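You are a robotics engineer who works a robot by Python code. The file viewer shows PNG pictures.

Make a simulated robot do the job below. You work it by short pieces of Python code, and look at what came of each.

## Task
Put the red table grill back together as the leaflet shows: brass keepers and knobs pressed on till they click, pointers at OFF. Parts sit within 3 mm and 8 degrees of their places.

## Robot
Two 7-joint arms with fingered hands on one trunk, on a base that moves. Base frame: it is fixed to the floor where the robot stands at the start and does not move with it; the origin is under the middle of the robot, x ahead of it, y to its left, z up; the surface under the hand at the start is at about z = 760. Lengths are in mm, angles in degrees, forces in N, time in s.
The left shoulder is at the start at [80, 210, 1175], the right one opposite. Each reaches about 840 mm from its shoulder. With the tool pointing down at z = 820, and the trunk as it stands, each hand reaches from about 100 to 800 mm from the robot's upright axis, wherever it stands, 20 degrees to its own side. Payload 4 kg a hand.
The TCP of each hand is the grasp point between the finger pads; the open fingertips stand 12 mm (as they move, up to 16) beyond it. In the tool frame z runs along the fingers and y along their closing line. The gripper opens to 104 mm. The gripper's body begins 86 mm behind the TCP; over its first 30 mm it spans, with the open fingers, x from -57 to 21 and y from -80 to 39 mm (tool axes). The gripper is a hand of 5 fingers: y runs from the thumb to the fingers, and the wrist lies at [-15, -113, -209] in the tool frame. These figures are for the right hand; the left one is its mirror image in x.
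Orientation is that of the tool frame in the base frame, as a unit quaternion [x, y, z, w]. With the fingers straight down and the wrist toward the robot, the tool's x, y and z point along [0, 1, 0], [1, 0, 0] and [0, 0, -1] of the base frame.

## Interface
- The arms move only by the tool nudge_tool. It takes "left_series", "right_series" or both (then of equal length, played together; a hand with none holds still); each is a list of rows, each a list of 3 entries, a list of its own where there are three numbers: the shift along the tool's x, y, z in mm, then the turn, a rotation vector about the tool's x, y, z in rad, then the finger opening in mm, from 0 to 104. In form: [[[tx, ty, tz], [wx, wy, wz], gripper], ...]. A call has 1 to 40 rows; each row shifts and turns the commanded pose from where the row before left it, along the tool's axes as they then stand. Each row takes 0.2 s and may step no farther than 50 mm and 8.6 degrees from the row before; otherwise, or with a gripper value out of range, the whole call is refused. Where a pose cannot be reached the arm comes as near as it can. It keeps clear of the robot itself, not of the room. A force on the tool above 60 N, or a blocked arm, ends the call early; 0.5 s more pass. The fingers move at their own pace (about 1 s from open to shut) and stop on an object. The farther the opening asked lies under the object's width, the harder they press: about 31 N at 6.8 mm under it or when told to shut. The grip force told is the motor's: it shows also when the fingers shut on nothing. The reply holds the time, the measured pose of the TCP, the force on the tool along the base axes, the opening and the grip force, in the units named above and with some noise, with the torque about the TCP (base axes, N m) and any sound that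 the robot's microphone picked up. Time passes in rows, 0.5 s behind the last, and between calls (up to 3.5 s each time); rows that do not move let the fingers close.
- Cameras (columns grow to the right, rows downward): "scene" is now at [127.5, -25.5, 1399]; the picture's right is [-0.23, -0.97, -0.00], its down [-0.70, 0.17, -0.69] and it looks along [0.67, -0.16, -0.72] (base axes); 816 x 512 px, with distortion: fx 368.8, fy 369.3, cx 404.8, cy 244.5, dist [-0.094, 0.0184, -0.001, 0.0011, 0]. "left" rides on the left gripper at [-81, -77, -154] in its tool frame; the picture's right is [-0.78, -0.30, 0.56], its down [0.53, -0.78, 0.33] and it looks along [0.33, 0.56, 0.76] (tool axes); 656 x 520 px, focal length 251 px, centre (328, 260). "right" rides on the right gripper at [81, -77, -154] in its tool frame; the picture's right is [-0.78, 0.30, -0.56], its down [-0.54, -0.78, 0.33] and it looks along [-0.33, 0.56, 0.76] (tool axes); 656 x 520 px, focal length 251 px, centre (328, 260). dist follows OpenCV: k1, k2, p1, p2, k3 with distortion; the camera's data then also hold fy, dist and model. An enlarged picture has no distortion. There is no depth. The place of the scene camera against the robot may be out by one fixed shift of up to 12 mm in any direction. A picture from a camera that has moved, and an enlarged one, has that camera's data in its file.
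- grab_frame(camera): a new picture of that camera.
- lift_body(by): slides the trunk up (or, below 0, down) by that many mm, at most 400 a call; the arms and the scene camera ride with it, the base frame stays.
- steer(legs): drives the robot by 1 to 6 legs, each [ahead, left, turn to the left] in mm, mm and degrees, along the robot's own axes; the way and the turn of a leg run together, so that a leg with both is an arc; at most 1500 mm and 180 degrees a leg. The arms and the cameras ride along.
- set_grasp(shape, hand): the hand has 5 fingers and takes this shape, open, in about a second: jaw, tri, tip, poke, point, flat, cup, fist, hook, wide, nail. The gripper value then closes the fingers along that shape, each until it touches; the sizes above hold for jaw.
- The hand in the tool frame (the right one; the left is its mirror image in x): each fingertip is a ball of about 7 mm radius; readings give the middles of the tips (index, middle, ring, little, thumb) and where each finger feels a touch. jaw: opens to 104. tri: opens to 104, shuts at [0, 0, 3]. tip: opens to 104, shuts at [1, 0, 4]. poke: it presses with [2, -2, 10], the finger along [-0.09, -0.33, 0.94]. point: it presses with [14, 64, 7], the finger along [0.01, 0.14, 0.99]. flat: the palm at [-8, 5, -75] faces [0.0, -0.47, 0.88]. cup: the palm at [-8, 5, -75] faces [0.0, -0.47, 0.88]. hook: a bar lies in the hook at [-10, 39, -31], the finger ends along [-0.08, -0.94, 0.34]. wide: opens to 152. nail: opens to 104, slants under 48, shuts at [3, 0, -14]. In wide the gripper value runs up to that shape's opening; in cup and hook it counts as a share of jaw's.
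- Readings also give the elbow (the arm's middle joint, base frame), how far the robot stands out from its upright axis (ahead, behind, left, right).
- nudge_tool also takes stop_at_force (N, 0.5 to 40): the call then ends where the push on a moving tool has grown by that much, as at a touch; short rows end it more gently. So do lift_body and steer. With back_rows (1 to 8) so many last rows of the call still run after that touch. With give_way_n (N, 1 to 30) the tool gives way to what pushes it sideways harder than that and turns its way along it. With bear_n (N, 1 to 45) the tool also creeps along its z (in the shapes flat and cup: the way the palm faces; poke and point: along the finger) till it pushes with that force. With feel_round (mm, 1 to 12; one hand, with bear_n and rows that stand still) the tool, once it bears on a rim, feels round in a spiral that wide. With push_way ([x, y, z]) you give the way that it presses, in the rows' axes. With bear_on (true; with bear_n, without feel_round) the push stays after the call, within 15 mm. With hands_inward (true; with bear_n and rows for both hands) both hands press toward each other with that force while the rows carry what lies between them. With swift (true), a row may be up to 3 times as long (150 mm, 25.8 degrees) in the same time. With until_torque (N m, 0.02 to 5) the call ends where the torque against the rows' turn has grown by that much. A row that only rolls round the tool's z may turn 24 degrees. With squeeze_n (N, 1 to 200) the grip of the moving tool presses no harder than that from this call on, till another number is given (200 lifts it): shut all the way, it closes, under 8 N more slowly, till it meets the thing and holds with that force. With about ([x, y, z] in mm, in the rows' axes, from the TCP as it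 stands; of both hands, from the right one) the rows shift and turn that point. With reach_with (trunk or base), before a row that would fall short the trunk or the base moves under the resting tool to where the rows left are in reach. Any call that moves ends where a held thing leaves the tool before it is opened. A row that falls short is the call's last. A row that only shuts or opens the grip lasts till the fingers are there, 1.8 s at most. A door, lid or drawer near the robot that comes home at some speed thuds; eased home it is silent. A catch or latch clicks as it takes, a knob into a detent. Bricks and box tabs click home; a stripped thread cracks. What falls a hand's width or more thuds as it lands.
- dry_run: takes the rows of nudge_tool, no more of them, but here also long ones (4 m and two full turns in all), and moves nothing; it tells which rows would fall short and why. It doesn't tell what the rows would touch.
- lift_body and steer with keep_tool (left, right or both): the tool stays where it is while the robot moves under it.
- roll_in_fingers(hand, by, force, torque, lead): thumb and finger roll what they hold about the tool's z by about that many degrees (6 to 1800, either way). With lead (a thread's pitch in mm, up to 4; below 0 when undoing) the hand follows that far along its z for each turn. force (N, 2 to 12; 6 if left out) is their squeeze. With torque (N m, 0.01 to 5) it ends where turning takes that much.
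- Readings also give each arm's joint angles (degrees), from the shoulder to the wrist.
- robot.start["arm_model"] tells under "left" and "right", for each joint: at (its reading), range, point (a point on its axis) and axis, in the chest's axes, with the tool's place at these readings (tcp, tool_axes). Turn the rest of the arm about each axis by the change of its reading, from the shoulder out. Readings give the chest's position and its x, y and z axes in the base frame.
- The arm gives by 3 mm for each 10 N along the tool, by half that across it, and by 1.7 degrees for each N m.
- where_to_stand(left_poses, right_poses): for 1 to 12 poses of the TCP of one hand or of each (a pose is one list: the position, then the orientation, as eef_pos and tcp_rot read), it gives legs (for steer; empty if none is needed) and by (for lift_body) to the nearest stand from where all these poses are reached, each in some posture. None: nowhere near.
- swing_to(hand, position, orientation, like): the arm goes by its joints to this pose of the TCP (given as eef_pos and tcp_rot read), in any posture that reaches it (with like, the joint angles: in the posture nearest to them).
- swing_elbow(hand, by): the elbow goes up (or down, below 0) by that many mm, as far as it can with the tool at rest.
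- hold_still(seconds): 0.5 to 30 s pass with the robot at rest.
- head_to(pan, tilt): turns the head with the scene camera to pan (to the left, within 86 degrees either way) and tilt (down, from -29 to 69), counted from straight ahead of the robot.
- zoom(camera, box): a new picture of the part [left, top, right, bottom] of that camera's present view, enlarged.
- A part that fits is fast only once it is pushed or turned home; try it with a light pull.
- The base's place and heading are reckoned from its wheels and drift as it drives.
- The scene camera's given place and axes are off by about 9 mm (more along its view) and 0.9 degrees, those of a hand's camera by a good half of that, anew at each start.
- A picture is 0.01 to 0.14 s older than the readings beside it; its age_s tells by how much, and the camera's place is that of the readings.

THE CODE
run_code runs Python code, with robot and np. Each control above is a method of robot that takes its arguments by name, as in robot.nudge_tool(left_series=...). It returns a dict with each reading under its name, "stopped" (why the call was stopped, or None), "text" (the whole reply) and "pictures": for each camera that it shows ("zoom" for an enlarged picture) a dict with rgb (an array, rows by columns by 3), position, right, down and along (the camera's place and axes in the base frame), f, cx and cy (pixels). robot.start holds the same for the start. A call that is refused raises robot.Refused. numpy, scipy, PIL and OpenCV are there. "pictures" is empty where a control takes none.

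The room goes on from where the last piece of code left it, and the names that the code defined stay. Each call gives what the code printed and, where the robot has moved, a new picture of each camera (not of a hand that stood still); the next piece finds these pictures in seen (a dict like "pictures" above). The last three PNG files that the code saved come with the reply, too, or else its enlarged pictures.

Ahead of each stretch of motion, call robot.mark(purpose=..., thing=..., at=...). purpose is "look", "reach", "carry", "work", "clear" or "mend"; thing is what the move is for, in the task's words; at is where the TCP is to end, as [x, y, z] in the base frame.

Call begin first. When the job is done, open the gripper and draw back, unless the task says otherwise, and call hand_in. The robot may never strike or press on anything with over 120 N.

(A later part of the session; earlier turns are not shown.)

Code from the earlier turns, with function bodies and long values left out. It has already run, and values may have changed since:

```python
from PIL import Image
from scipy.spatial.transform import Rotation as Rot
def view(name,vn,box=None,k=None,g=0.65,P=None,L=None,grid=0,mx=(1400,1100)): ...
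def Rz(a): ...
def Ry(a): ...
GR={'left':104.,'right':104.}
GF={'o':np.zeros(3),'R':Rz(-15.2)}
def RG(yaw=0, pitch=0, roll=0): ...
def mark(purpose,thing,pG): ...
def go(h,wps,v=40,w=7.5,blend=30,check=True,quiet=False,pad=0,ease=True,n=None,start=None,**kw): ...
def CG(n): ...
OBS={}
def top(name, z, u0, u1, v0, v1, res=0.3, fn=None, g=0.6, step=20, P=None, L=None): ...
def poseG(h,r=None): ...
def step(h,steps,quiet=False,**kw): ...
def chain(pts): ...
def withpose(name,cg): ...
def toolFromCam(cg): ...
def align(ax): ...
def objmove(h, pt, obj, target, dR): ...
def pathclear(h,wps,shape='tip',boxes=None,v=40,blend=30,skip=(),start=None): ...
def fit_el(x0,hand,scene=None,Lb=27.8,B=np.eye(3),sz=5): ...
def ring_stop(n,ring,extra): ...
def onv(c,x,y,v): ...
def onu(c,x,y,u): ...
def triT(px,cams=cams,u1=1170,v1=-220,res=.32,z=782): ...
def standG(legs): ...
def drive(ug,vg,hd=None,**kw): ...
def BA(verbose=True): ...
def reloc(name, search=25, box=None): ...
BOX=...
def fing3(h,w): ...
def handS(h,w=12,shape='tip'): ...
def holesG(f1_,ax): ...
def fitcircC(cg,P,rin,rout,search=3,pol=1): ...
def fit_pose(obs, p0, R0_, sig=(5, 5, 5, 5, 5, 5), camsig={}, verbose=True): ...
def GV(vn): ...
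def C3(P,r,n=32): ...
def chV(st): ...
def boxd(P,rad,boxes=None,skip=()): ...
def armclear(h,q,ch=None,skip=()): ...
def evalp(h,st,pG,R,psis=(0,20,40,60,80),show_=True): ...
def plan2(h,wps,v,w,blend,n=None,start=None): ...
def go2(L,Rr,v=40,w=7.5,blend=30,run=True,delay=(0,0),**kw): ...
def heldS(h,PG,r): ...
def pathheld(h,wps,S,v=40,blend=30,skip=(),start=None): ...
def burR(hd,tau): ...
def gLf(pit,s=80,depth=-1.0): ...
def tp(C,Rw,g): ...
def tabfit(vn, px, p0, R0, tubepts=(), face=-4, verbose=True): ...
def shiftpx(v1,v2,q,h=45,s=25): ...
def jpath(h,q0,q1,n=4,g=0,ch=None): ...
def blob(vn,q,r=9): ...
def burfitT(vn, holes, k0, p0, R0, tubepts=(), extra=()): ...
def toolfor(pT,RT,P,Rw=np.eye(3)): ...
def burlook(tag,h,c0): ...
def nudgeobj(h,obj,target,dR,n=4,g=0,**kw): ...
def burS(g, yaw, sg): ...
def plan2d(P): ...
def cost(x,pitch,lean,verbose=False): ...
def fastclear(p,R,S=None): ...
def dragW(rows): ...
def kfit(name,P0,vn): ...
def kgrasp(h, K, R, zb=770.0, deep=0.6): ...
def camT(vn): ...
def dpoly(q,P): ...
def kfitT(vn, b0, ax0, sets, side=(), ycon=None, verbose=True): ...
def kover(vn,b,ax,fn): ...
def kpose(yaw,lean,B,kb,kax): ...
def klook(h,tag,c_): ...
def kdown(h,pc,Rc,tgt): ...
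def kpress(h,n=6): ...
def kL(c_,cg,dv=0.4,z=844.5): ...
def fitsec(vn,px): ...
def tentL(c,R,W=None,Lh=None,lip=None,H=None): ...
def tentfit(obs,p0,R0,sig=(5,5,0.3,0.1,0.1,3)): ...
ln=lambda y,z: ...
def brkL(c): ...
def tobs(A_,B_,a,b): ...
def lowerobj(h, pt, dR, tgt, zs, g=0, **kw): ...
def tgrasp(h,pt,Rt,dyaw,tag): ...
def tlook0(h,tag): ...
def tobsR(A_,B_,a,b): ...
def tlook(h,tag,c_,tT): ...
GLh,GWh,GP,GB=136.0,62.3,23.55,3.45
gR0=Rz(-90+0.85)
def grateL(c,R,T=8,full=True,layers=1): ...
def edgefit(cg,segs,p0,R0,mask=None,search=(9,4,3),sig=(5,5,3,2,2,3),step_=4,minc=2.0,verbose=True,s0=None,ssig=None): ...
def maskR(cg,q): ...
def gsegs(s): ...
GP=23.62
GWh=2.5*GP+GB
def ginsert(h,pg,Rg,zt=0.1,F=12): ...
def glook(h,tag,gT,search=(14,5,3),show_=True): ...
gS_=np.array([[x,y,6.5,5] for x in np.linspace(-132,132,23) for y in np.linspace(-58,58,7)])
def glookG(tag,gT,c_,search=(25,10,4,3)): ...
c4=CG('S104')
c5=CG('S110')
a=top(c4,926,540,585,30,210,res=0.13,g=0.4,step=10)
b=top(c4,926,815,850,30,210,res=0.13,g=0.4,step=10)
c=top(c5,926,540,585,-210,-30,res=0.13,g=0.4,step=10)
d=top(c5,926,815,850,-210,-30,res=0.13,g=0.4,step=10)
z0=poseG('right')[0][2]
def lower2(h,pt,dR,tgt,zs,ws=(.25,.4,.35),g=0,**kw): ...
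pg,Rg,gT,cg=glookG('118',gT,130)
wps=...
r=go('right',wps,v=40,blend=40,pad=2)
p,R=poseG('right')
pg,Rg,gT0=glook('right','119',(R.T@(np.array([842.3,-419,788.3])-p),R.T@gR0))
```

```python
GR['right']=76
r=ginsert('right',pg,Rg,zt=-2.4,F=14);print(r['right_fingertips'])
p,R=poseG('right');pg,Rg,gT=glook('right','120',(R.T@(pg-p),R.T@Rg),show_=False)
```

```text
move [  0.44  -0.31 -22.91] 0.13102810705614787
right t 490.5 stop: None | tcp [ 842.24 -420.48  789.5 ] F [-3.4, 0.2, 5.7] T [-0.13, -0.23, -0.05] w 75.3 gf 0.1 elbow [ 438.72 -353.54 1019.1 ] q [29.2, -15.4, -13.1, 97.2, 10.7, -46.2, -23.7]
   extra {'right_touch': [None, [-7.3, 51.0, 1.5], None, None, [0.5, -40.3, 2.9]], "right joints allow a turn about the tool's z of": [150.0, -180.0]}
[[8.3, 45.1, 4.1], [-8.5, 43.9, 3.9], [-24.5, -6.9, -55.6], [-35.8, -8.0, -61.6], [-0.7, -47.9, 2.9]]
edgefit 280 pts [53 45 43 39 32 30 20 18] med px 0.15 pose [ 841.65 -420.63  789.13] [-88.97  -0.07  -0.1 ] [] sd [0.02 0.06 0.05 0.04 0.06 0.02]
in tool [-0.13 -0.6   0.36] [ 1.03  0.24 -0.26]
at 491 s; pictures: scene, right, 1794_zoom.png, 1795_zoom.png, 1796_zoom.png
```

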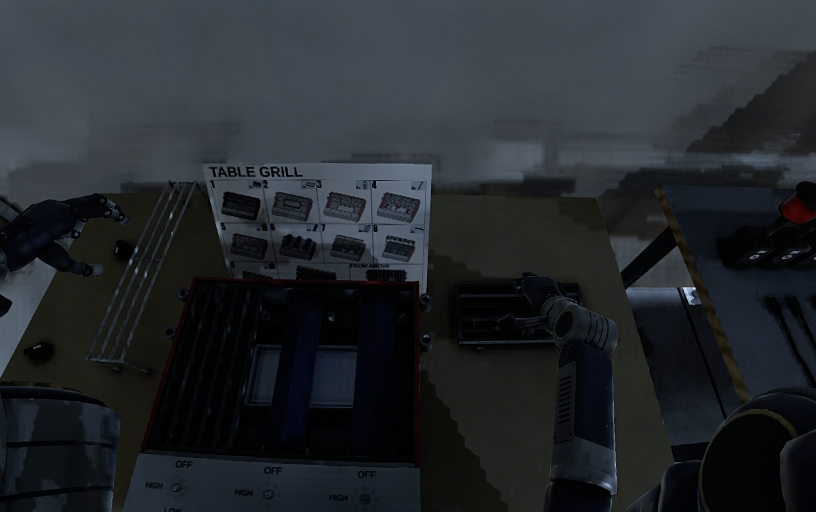

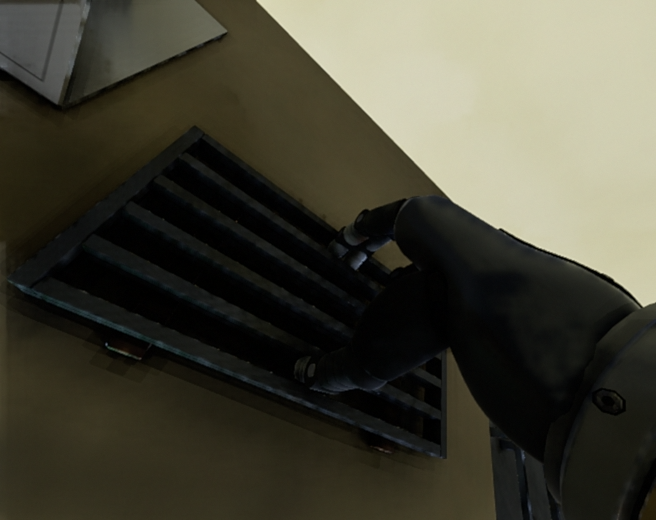

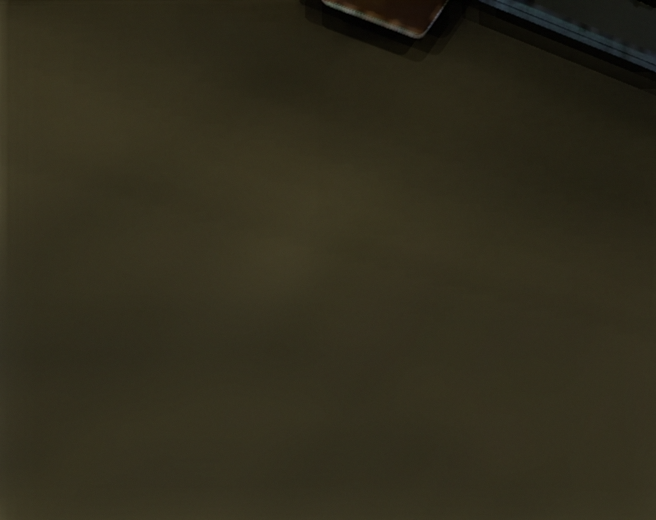

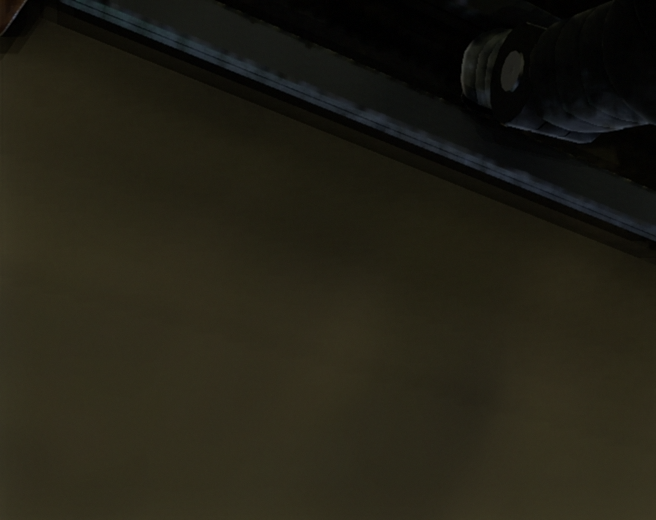

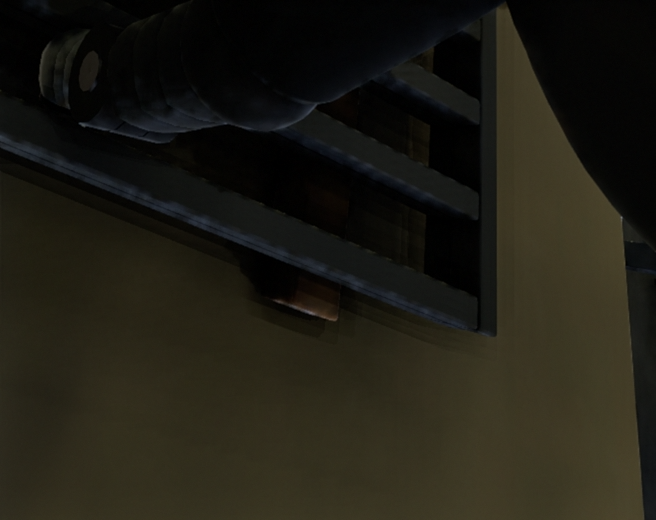

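```python
r=step('right',[((-0.4,0,-1.8),Ry(0.3),76),((0,0,-1.8),None,76),((0,0,0),None,0),((0,0,0),None,0),((0,0,0),None,0),((0,0,0),None,0)],squeeze_n=28);print(r['right_fingertips'])
pg,Rg,gT=glook('right','121',gT)
```

```text
right t 492.2 stop: None | tcp [ 842.67 -419.25  788.2 ] F [-3.5, 0.4, 10.8] T [-0.14, -0.24, 0.02] w 67.6 gf 28.5 elbow [ 438.09 -350.91 1020.  ] q [29.1, -15.5, -12.9, 96.8, 11.1, -45.6, -24.1]
   extra {'left_mean force': [-0.02, 0.13, 0.09], 'right_mean force': [-3.22, 0.32, 9.78], 'right_touch': [[9.7, 37.6, 4.3], [-8.8, 43.1, 1.6], None, None, [-0.6, -38.2, 2.8]], "right joints allow a turn about the tool's z of": [160.0, -180.0]}
[[8.8, 41.1, 4.1], [-8.8, 42.3, 3.4], [-25.7, -6.2, -61.4], [-36.3, -8.5, -68.5], [-0.1, -43.8, 2.9]]
edgefit 279 pts [53 45 42 38 32 29 22 18] med px 0.14 pose [ 842.34 -419.83  789.66] [-88.84  -0.03   0.23] [] sd [0.03 0.06 0.05 0.04 0.07 0.02]
in tool [-0.58 -0.3  -1.47] [ 1.27  0.3  -0.14]
at 492 s; pictures: scene, right, a.png
```

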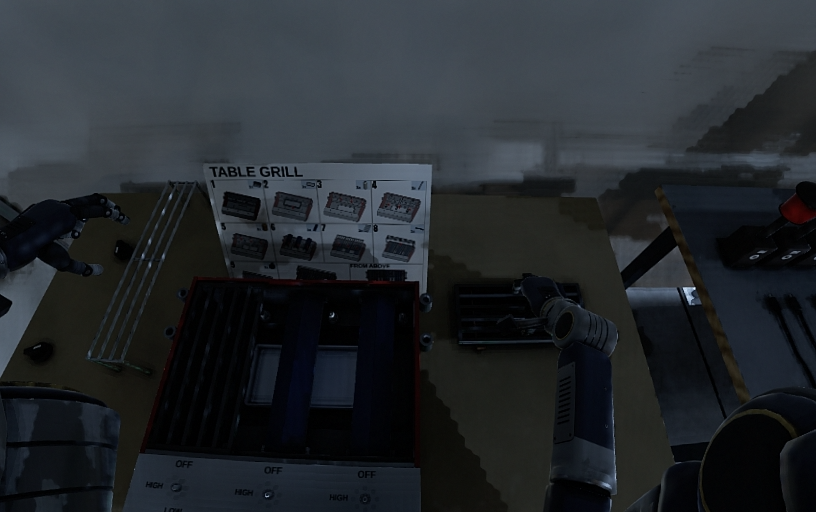

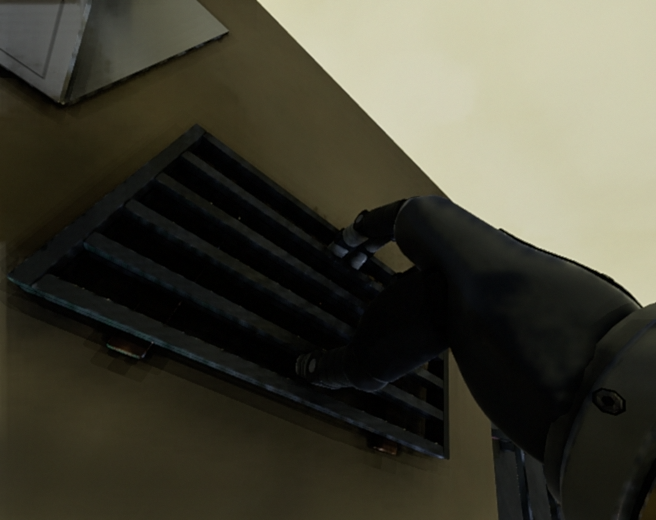

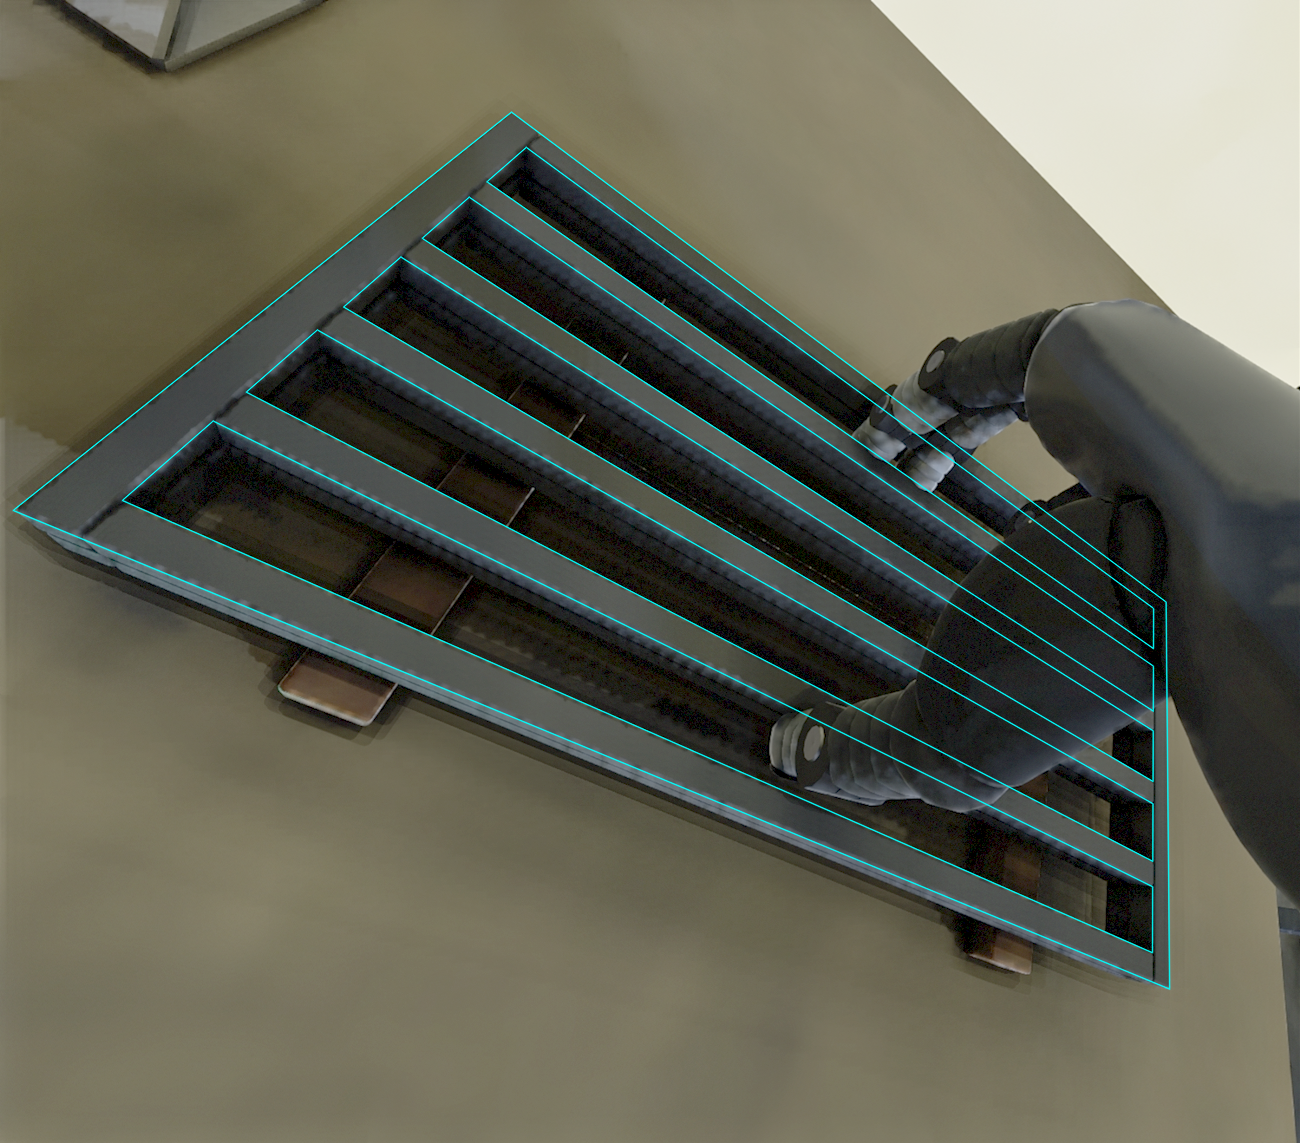

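```python
mark('carry','grate',[698,0,923])
r=step('right',[((0,0,3),None,0),((0,0,4),None,0),((0,0,5),None,0),((0,0,6),None,0),((0,0,5),None,0),((0,0,0),None,0),((0,0,0),None,0)]);print(r['right_fingertips'])
pg,Rg,gT=glook('right','122',gT)
```

```text
right t 494.4 stop: None | tcp [ 842.89 -418.89  806.1 ] F [-0.2, 0.7, -8.6] T [0.02, 0.0, -0.01] w 67.6 gf 27.9 elbow [ 438.04 -350.72 1018.9 ] q [28.9, -15.3, -13.3, 100.5, 9.7, -50.3, -22.1]
   extra {'left_mean force': [0.01, -0.16, -0.14], 'right_mean force': [-0.08, 0.06, -8.05], 'right_touch': [[9.1, 38.8, 4.8], [-7.9, 38.8, 4.2], None, None, [0.2, -38.4, 3.3]], "right joints allow a turn about the tool's z of": [120.0, -210.0]}
[[8.8, 42.8, 4.2], [-7.6, 42.1, 4.1], [-25.1, -4.6, -65.7], [-36.6, -5.3, -70.0], [-0.1, -43.8, 2.9]]
edgefit 278 pts [48 43 41 39 32 30 26 19] med px 0.14 pose [ 842.87 -419.02  806.44] [-88.69   0.69  -1.19] [] sd [0.02 0.06 0.04 0.04 0.06 0.02]
in tool [-0.13 -0.02 -0.34] [ 1.37  0.83 -0.3 ]
at 494 s; pictures: scene, right, a.png
```

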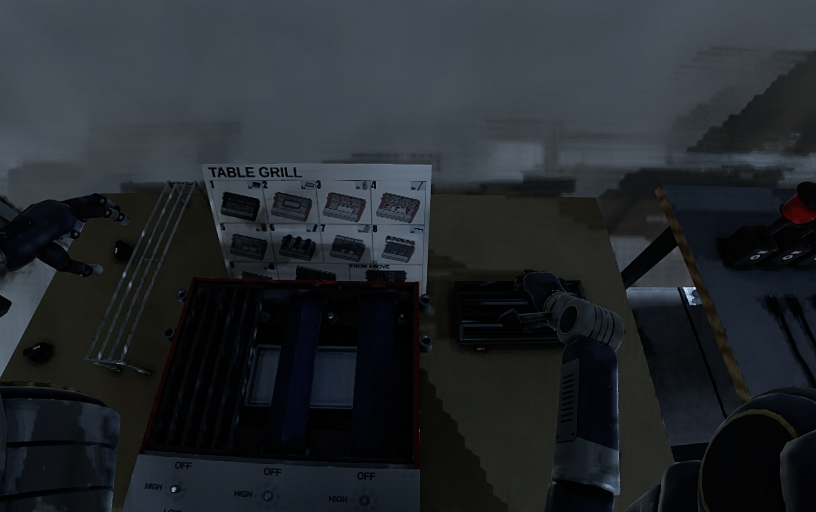

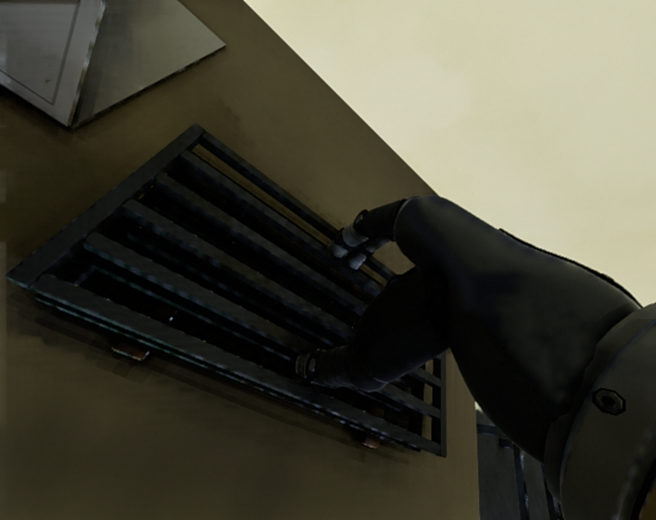

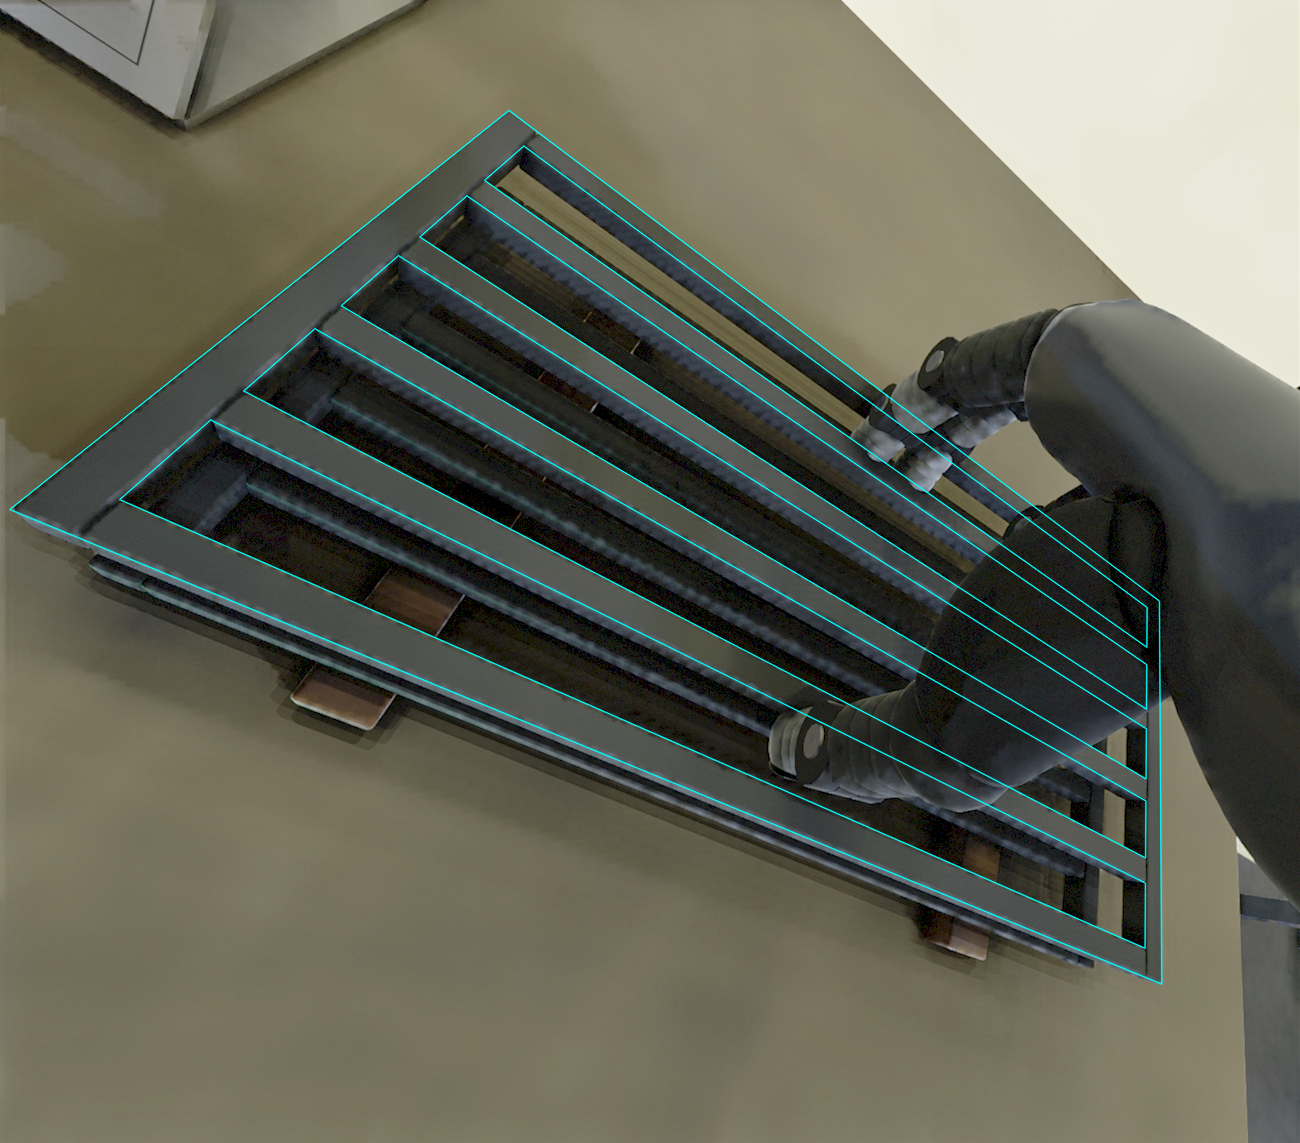

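```python
BOX['grates']=([777,-557,760],[907,-282,779.5])
Rf=GF['R']@gT[1].T;Rm=lambda y:GF['R']@Rz(y-90)@gT[1].T
wps=[([835,-420,895],Rm(3),0),([790,-390,960],Rm(30),0),([712,-200,960],Rm(82),0),([699,-60,960],Rf,0),([698.3,0,950],Rf,0)]
print(pathheld('right',wps,gS_-[0,0,2,0],blend=45,skip=('grates',)))
r=go('right',wps,v=25,w=5,blend=45,pad=1);print(r.get('heard'))
pg,Rg,gT,cg=glookG('123',gT,0)
```

```text
((11.2, 'front'), [698.0, 0.0, 950.0])
right t 500.9 stop: None | tcp [696.7    0.15 950.7 ] F [0.2, 1.5, -7.4] T [0.0, -0.05, -0.01] w 68.5 gf 28.0 elbow [ 625.78 -374.4  1019.  ] q [-20.8, 22.1, -45.2, 98.9, 28.3, -77.0, -18.1]
   extra {'right_touch': [[8.8, 38.8, 3.5], [-8.6, 38.7, 3.8], None, None, [1.1, -39.1, 3.0]], "right joints allow a turn about the tool's z of": [100.0, -170.0]}
None
locate R123 7 pts, shift [-1.41 -3.39 -0.2   0.14 -0.04  0.15] med res 0.82 max 40.6
edgefit 229 pts [33 34 41 25 31 29 22 14] med px 0.16 pose [694.88  -2.9  949.53] [-1.   -1.09  0.7 ] [] sd [0.08 0.04 0.07 0.07 0.05 0.02]
in tool [ 0.06 -0.03  0.96] [ 0.81 -0.5   0.59]
at 501 s; pictures: scene, right, a.png, c.png
```

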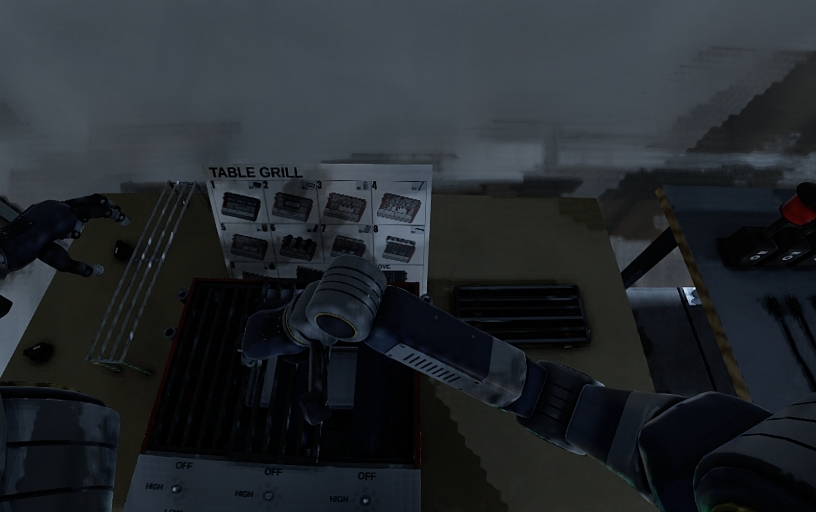

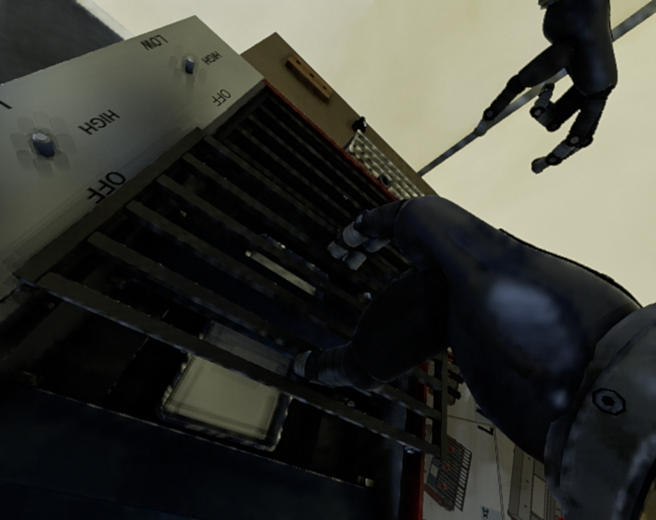

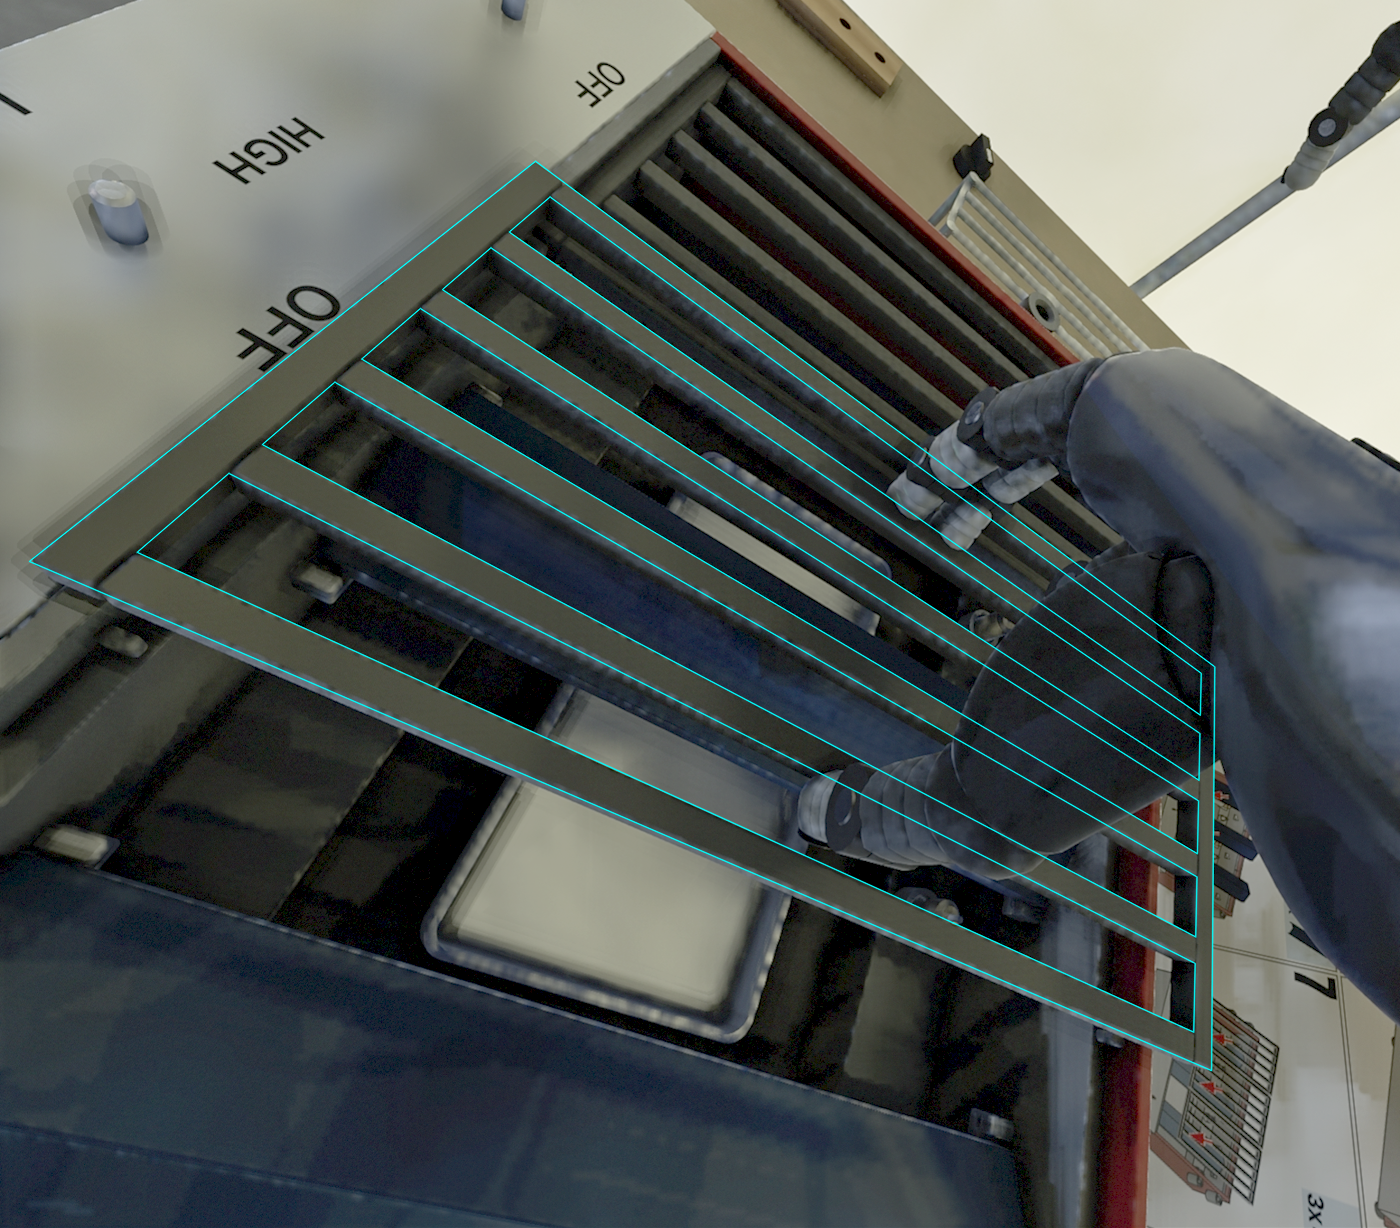

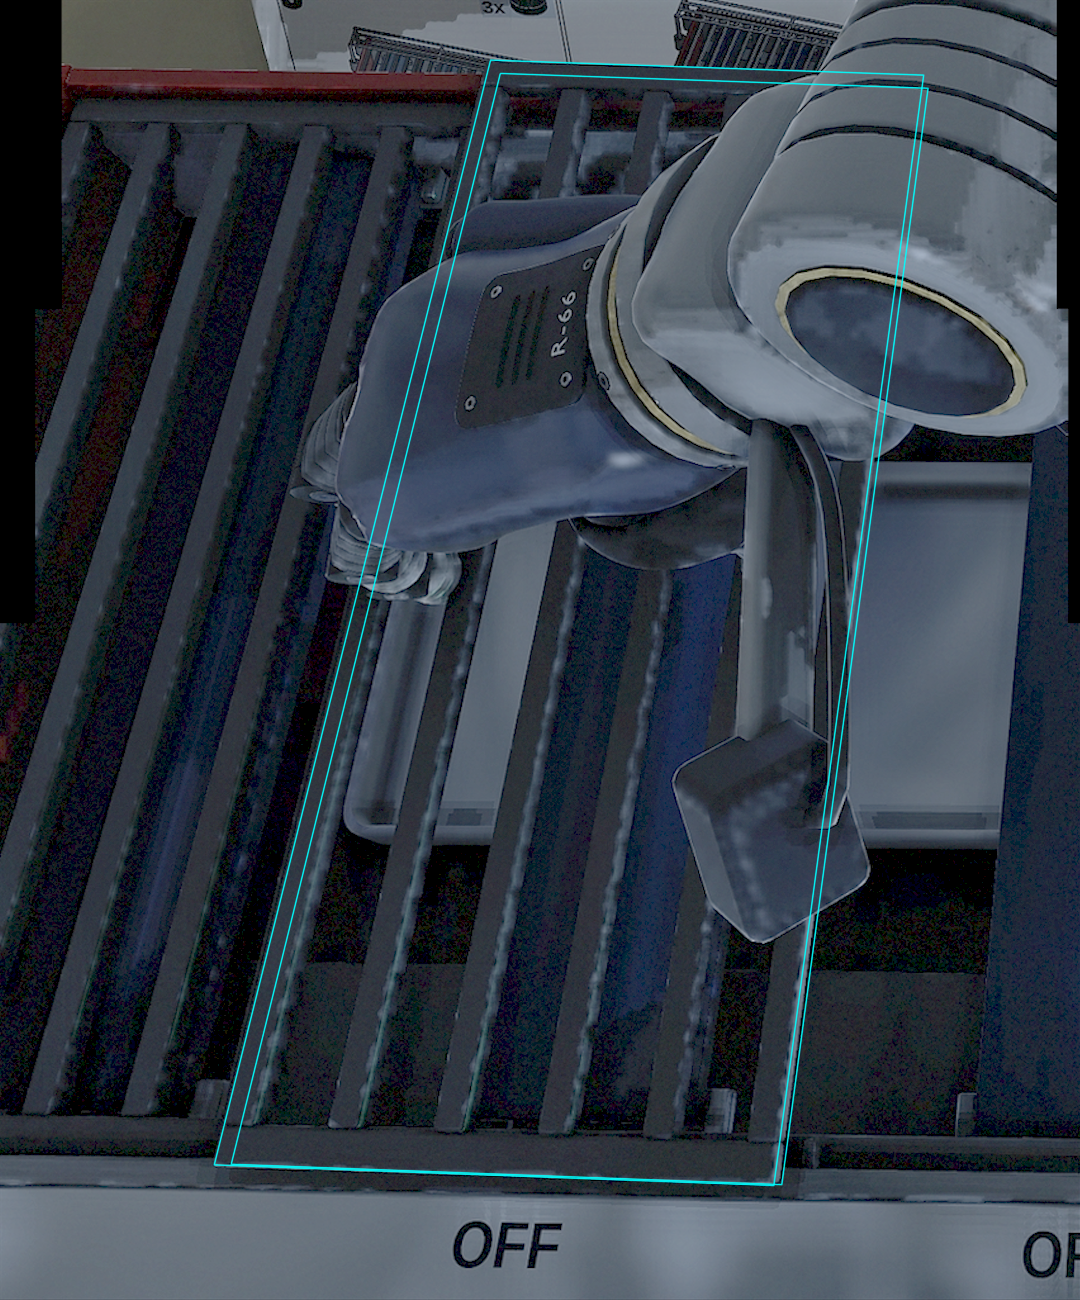

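```python
z0=poseG('right')[0][2]
r=lower2('right',pg,Rg.T,[698.2,0.1],[948.5,946.5,943.5,940.5,937.5,934.5,931.5,928.5,925.5,923,920.5,918,915.5,914],stop_at_force=6.5)
print('top',pg[2]+poseG('right')[0][2]-z0,r.get('heard'))
gs_all=gsegs
pg,Rg,gT,cg=glookG('124',gT,0,search=(8,4,3))
```

```text
right t 503.5 stop: stopped in row 10 (right hand): the force on the tool changed by as much as was asked; the commanded pose now lies on the row's line, as far along as the tool got | tcp [700.07   2.4  930.5 ] F [0.5, 0.1, -5.4] T [-0.07, 0.01, 0.01] w 68.6 gf 28.0 elbow [ 624.11 -371.3  1017.5 ] q [-20.9, 22.1, -45.1, 94.8, 29.7, -74.7, -20.5]
   extra {'right_touch': [[9.2, 38.0, 4.4], [-7.8, 39.7, 3.8], None, None, [0.2, -39.2, 3.1]], "right joints allow a turn about the tool's z of": [110.0, -170.0], 'stopped in row 10 (right hand)': "the force on the tool changed by as much as was asked; the commanded pose now lies on the row's line, as far along as the tool got"}
top 929.3283521908588 None
locate R124 7 pts, shift [ 1.53 -0.08  0.67  0.13 -0.92  0.15] med res 0.79 max 34.2
edgefit 224 pts [35 45 42 23 33 30 16] med px 0.17 pose [697.22   1.9  928.56] [ 1.39 -0.82 -0.76] [] sd [0.1  0.05 0.13 0.09 0.06 0.02]
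in tool [1.89 0.1  1.1 ] [ 1.   -1.72 -0.45]
at 503 s; pictures: scene, right, a.png, c.png
```

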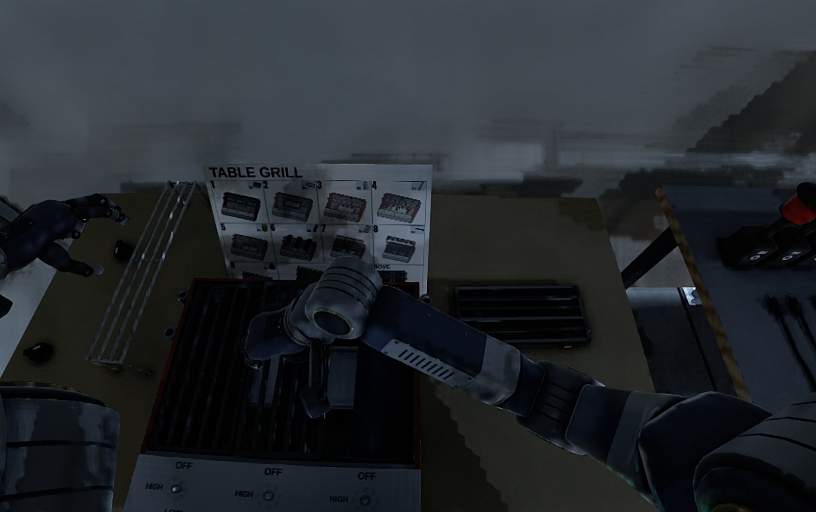

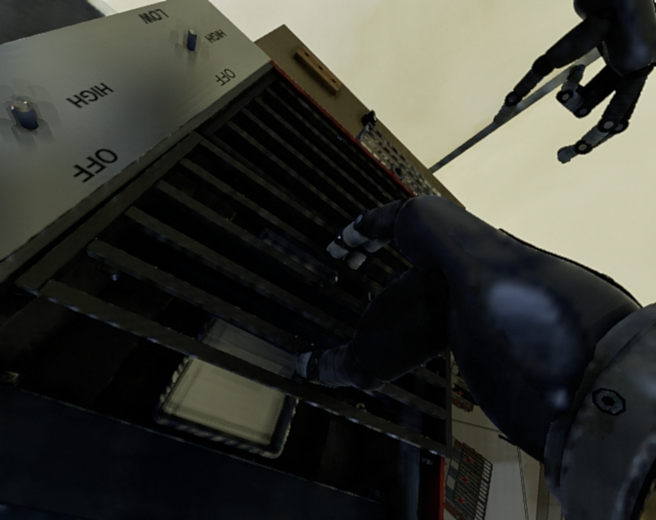

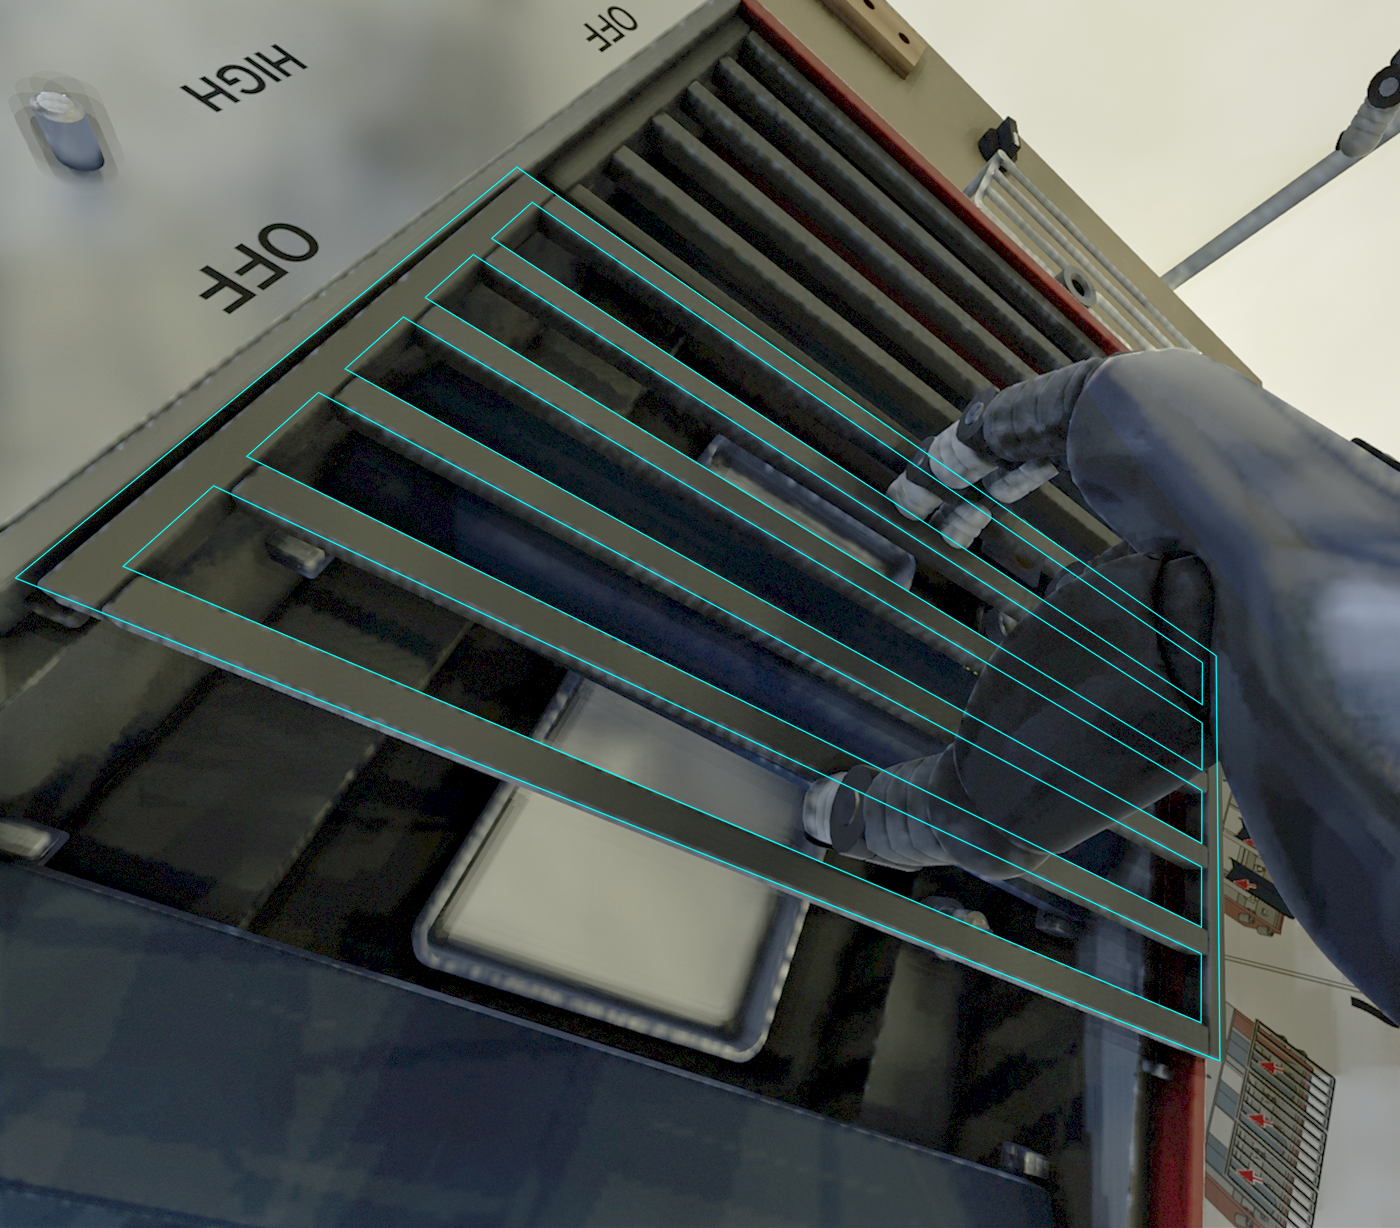

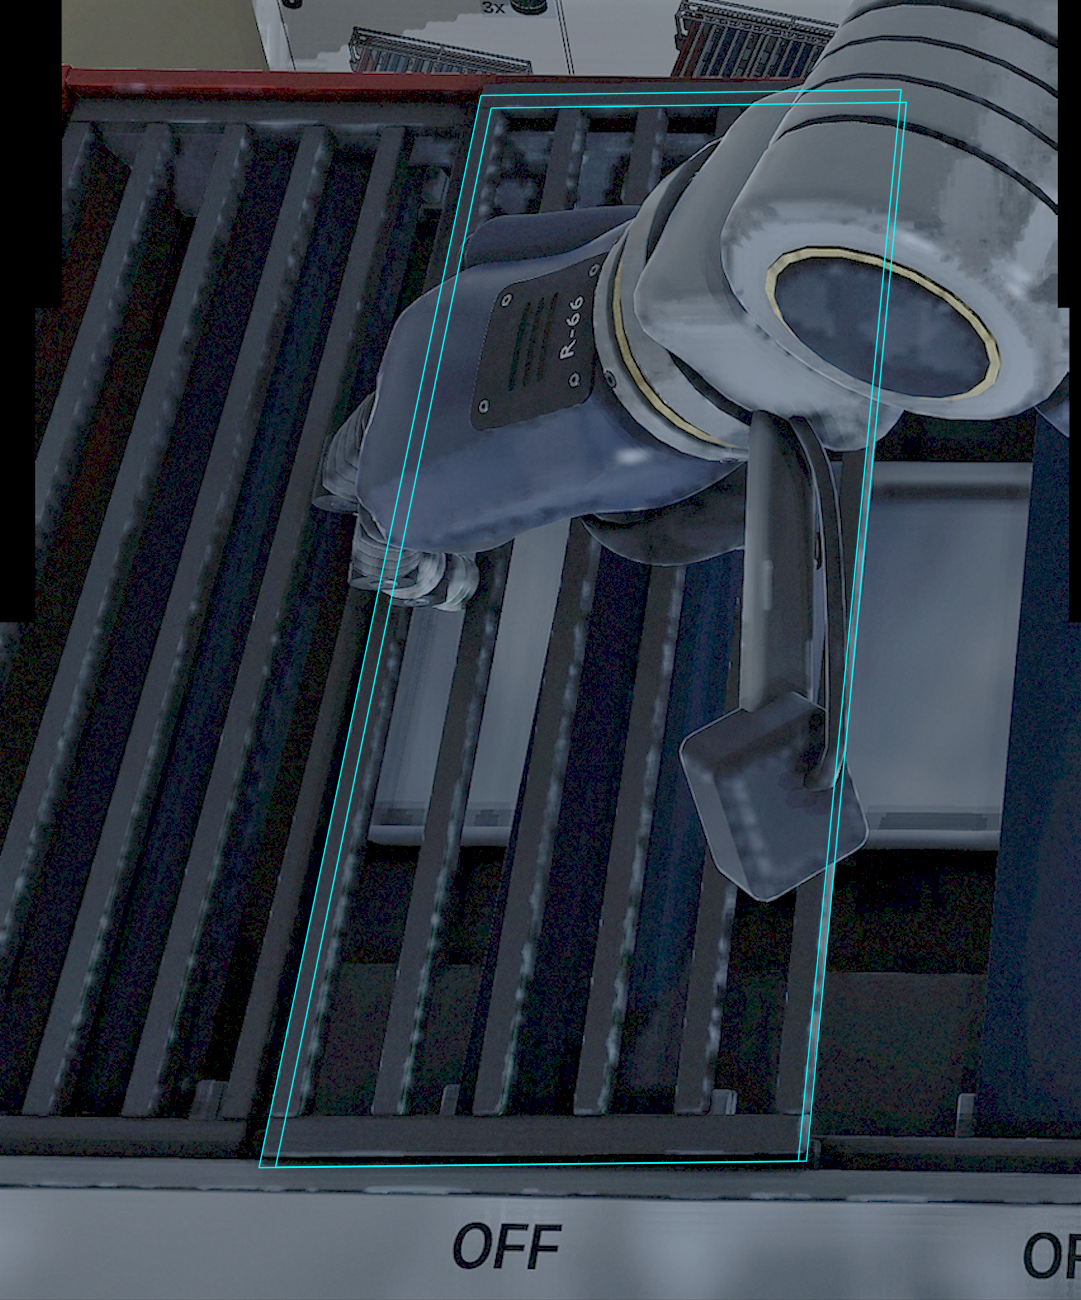

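```python
def gsegs2(s):
    S=gs_all(s);S[6]=(S[6][0],S[6][1],-1);return S
pc,Rc=toolFromCam(cg)
pg2,Rg2,_=edgefit(cg,gsegs2,pg+[2.2,0,-0.5],Rg,mask=maskR,search=(10,4,3),sig=(3,1,2,2,5,2));gT=(Rc.T@(pg2-pc),Rc.T@Rg2);print(gT[0])
cs=CG('S124')
def gsegsS(s):
    S=[([-GLh+10,(i-2.5)*GP+GB,0],[-10,(i-2.5)*GP+GB,0],-1) for i in range(6)]+[([GLh-25,(i-2.5)*GP+GB,0],[GLh-9,(i-2.5)*GP+GB,0],-1) for i in range(3,6)]
    return S+[([-GLh,-GWh+2,0],[-GLh,GWh-2,0],-1),([GLh,0,0],[GLh,GWh-2,0],0)]
ps,Rs,_=edgefit(cs,gsegsS,pg2,Rg2,search=(9,4,3),sig=(3,3,0.3,.2,.3,2),minc=1.0)
view(cg,'a',box=[0,200,1550,1560],g=0.45,L=grateL(pg2,Rg2,0),mx=(1400,1250));view(cs,'c',g=0.4,L=grateL(ps,Rs,0),mx=(1100,1300));
print({k:np.round(np.array(v[ 'R124'][:2]),3) for k,v in OBS.items() if 'R124' in v})
```

```text
edgefit 257 pts [36 45 43 27 32 30 30 14] med px 0.17 pose [699.47   1.89 928.76] [ 1.38 -0.86 -0.85] [] sd [0.07 0.03 0.05 0.06 0.05 0.02]
[-0.36  0.06  0.85]
edgefit 190 pts [16 19 29 26 15 29  3  4  4 30 15] med px 0.28 pose [699.01  -0.2  934.29] [ 0.93 -1.84 -1.43] [] sd [0.06 0.24 0.84 0.31 0.24 0.08]
{'lf12': array([0.95, 0.14]), 'lf16': array([0.63, 0.45]), 'lf38': array([0.58, 0.1 ]), 'pn0': array([-0.41, -0.73]), 'pn1': array([-0.93, -0.38]), 'pn3': array([-0.45, -0.9 ]), 'pn4': array([-0.95, -0.66])}
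at 503 s; pictures: a.png, c.png
```

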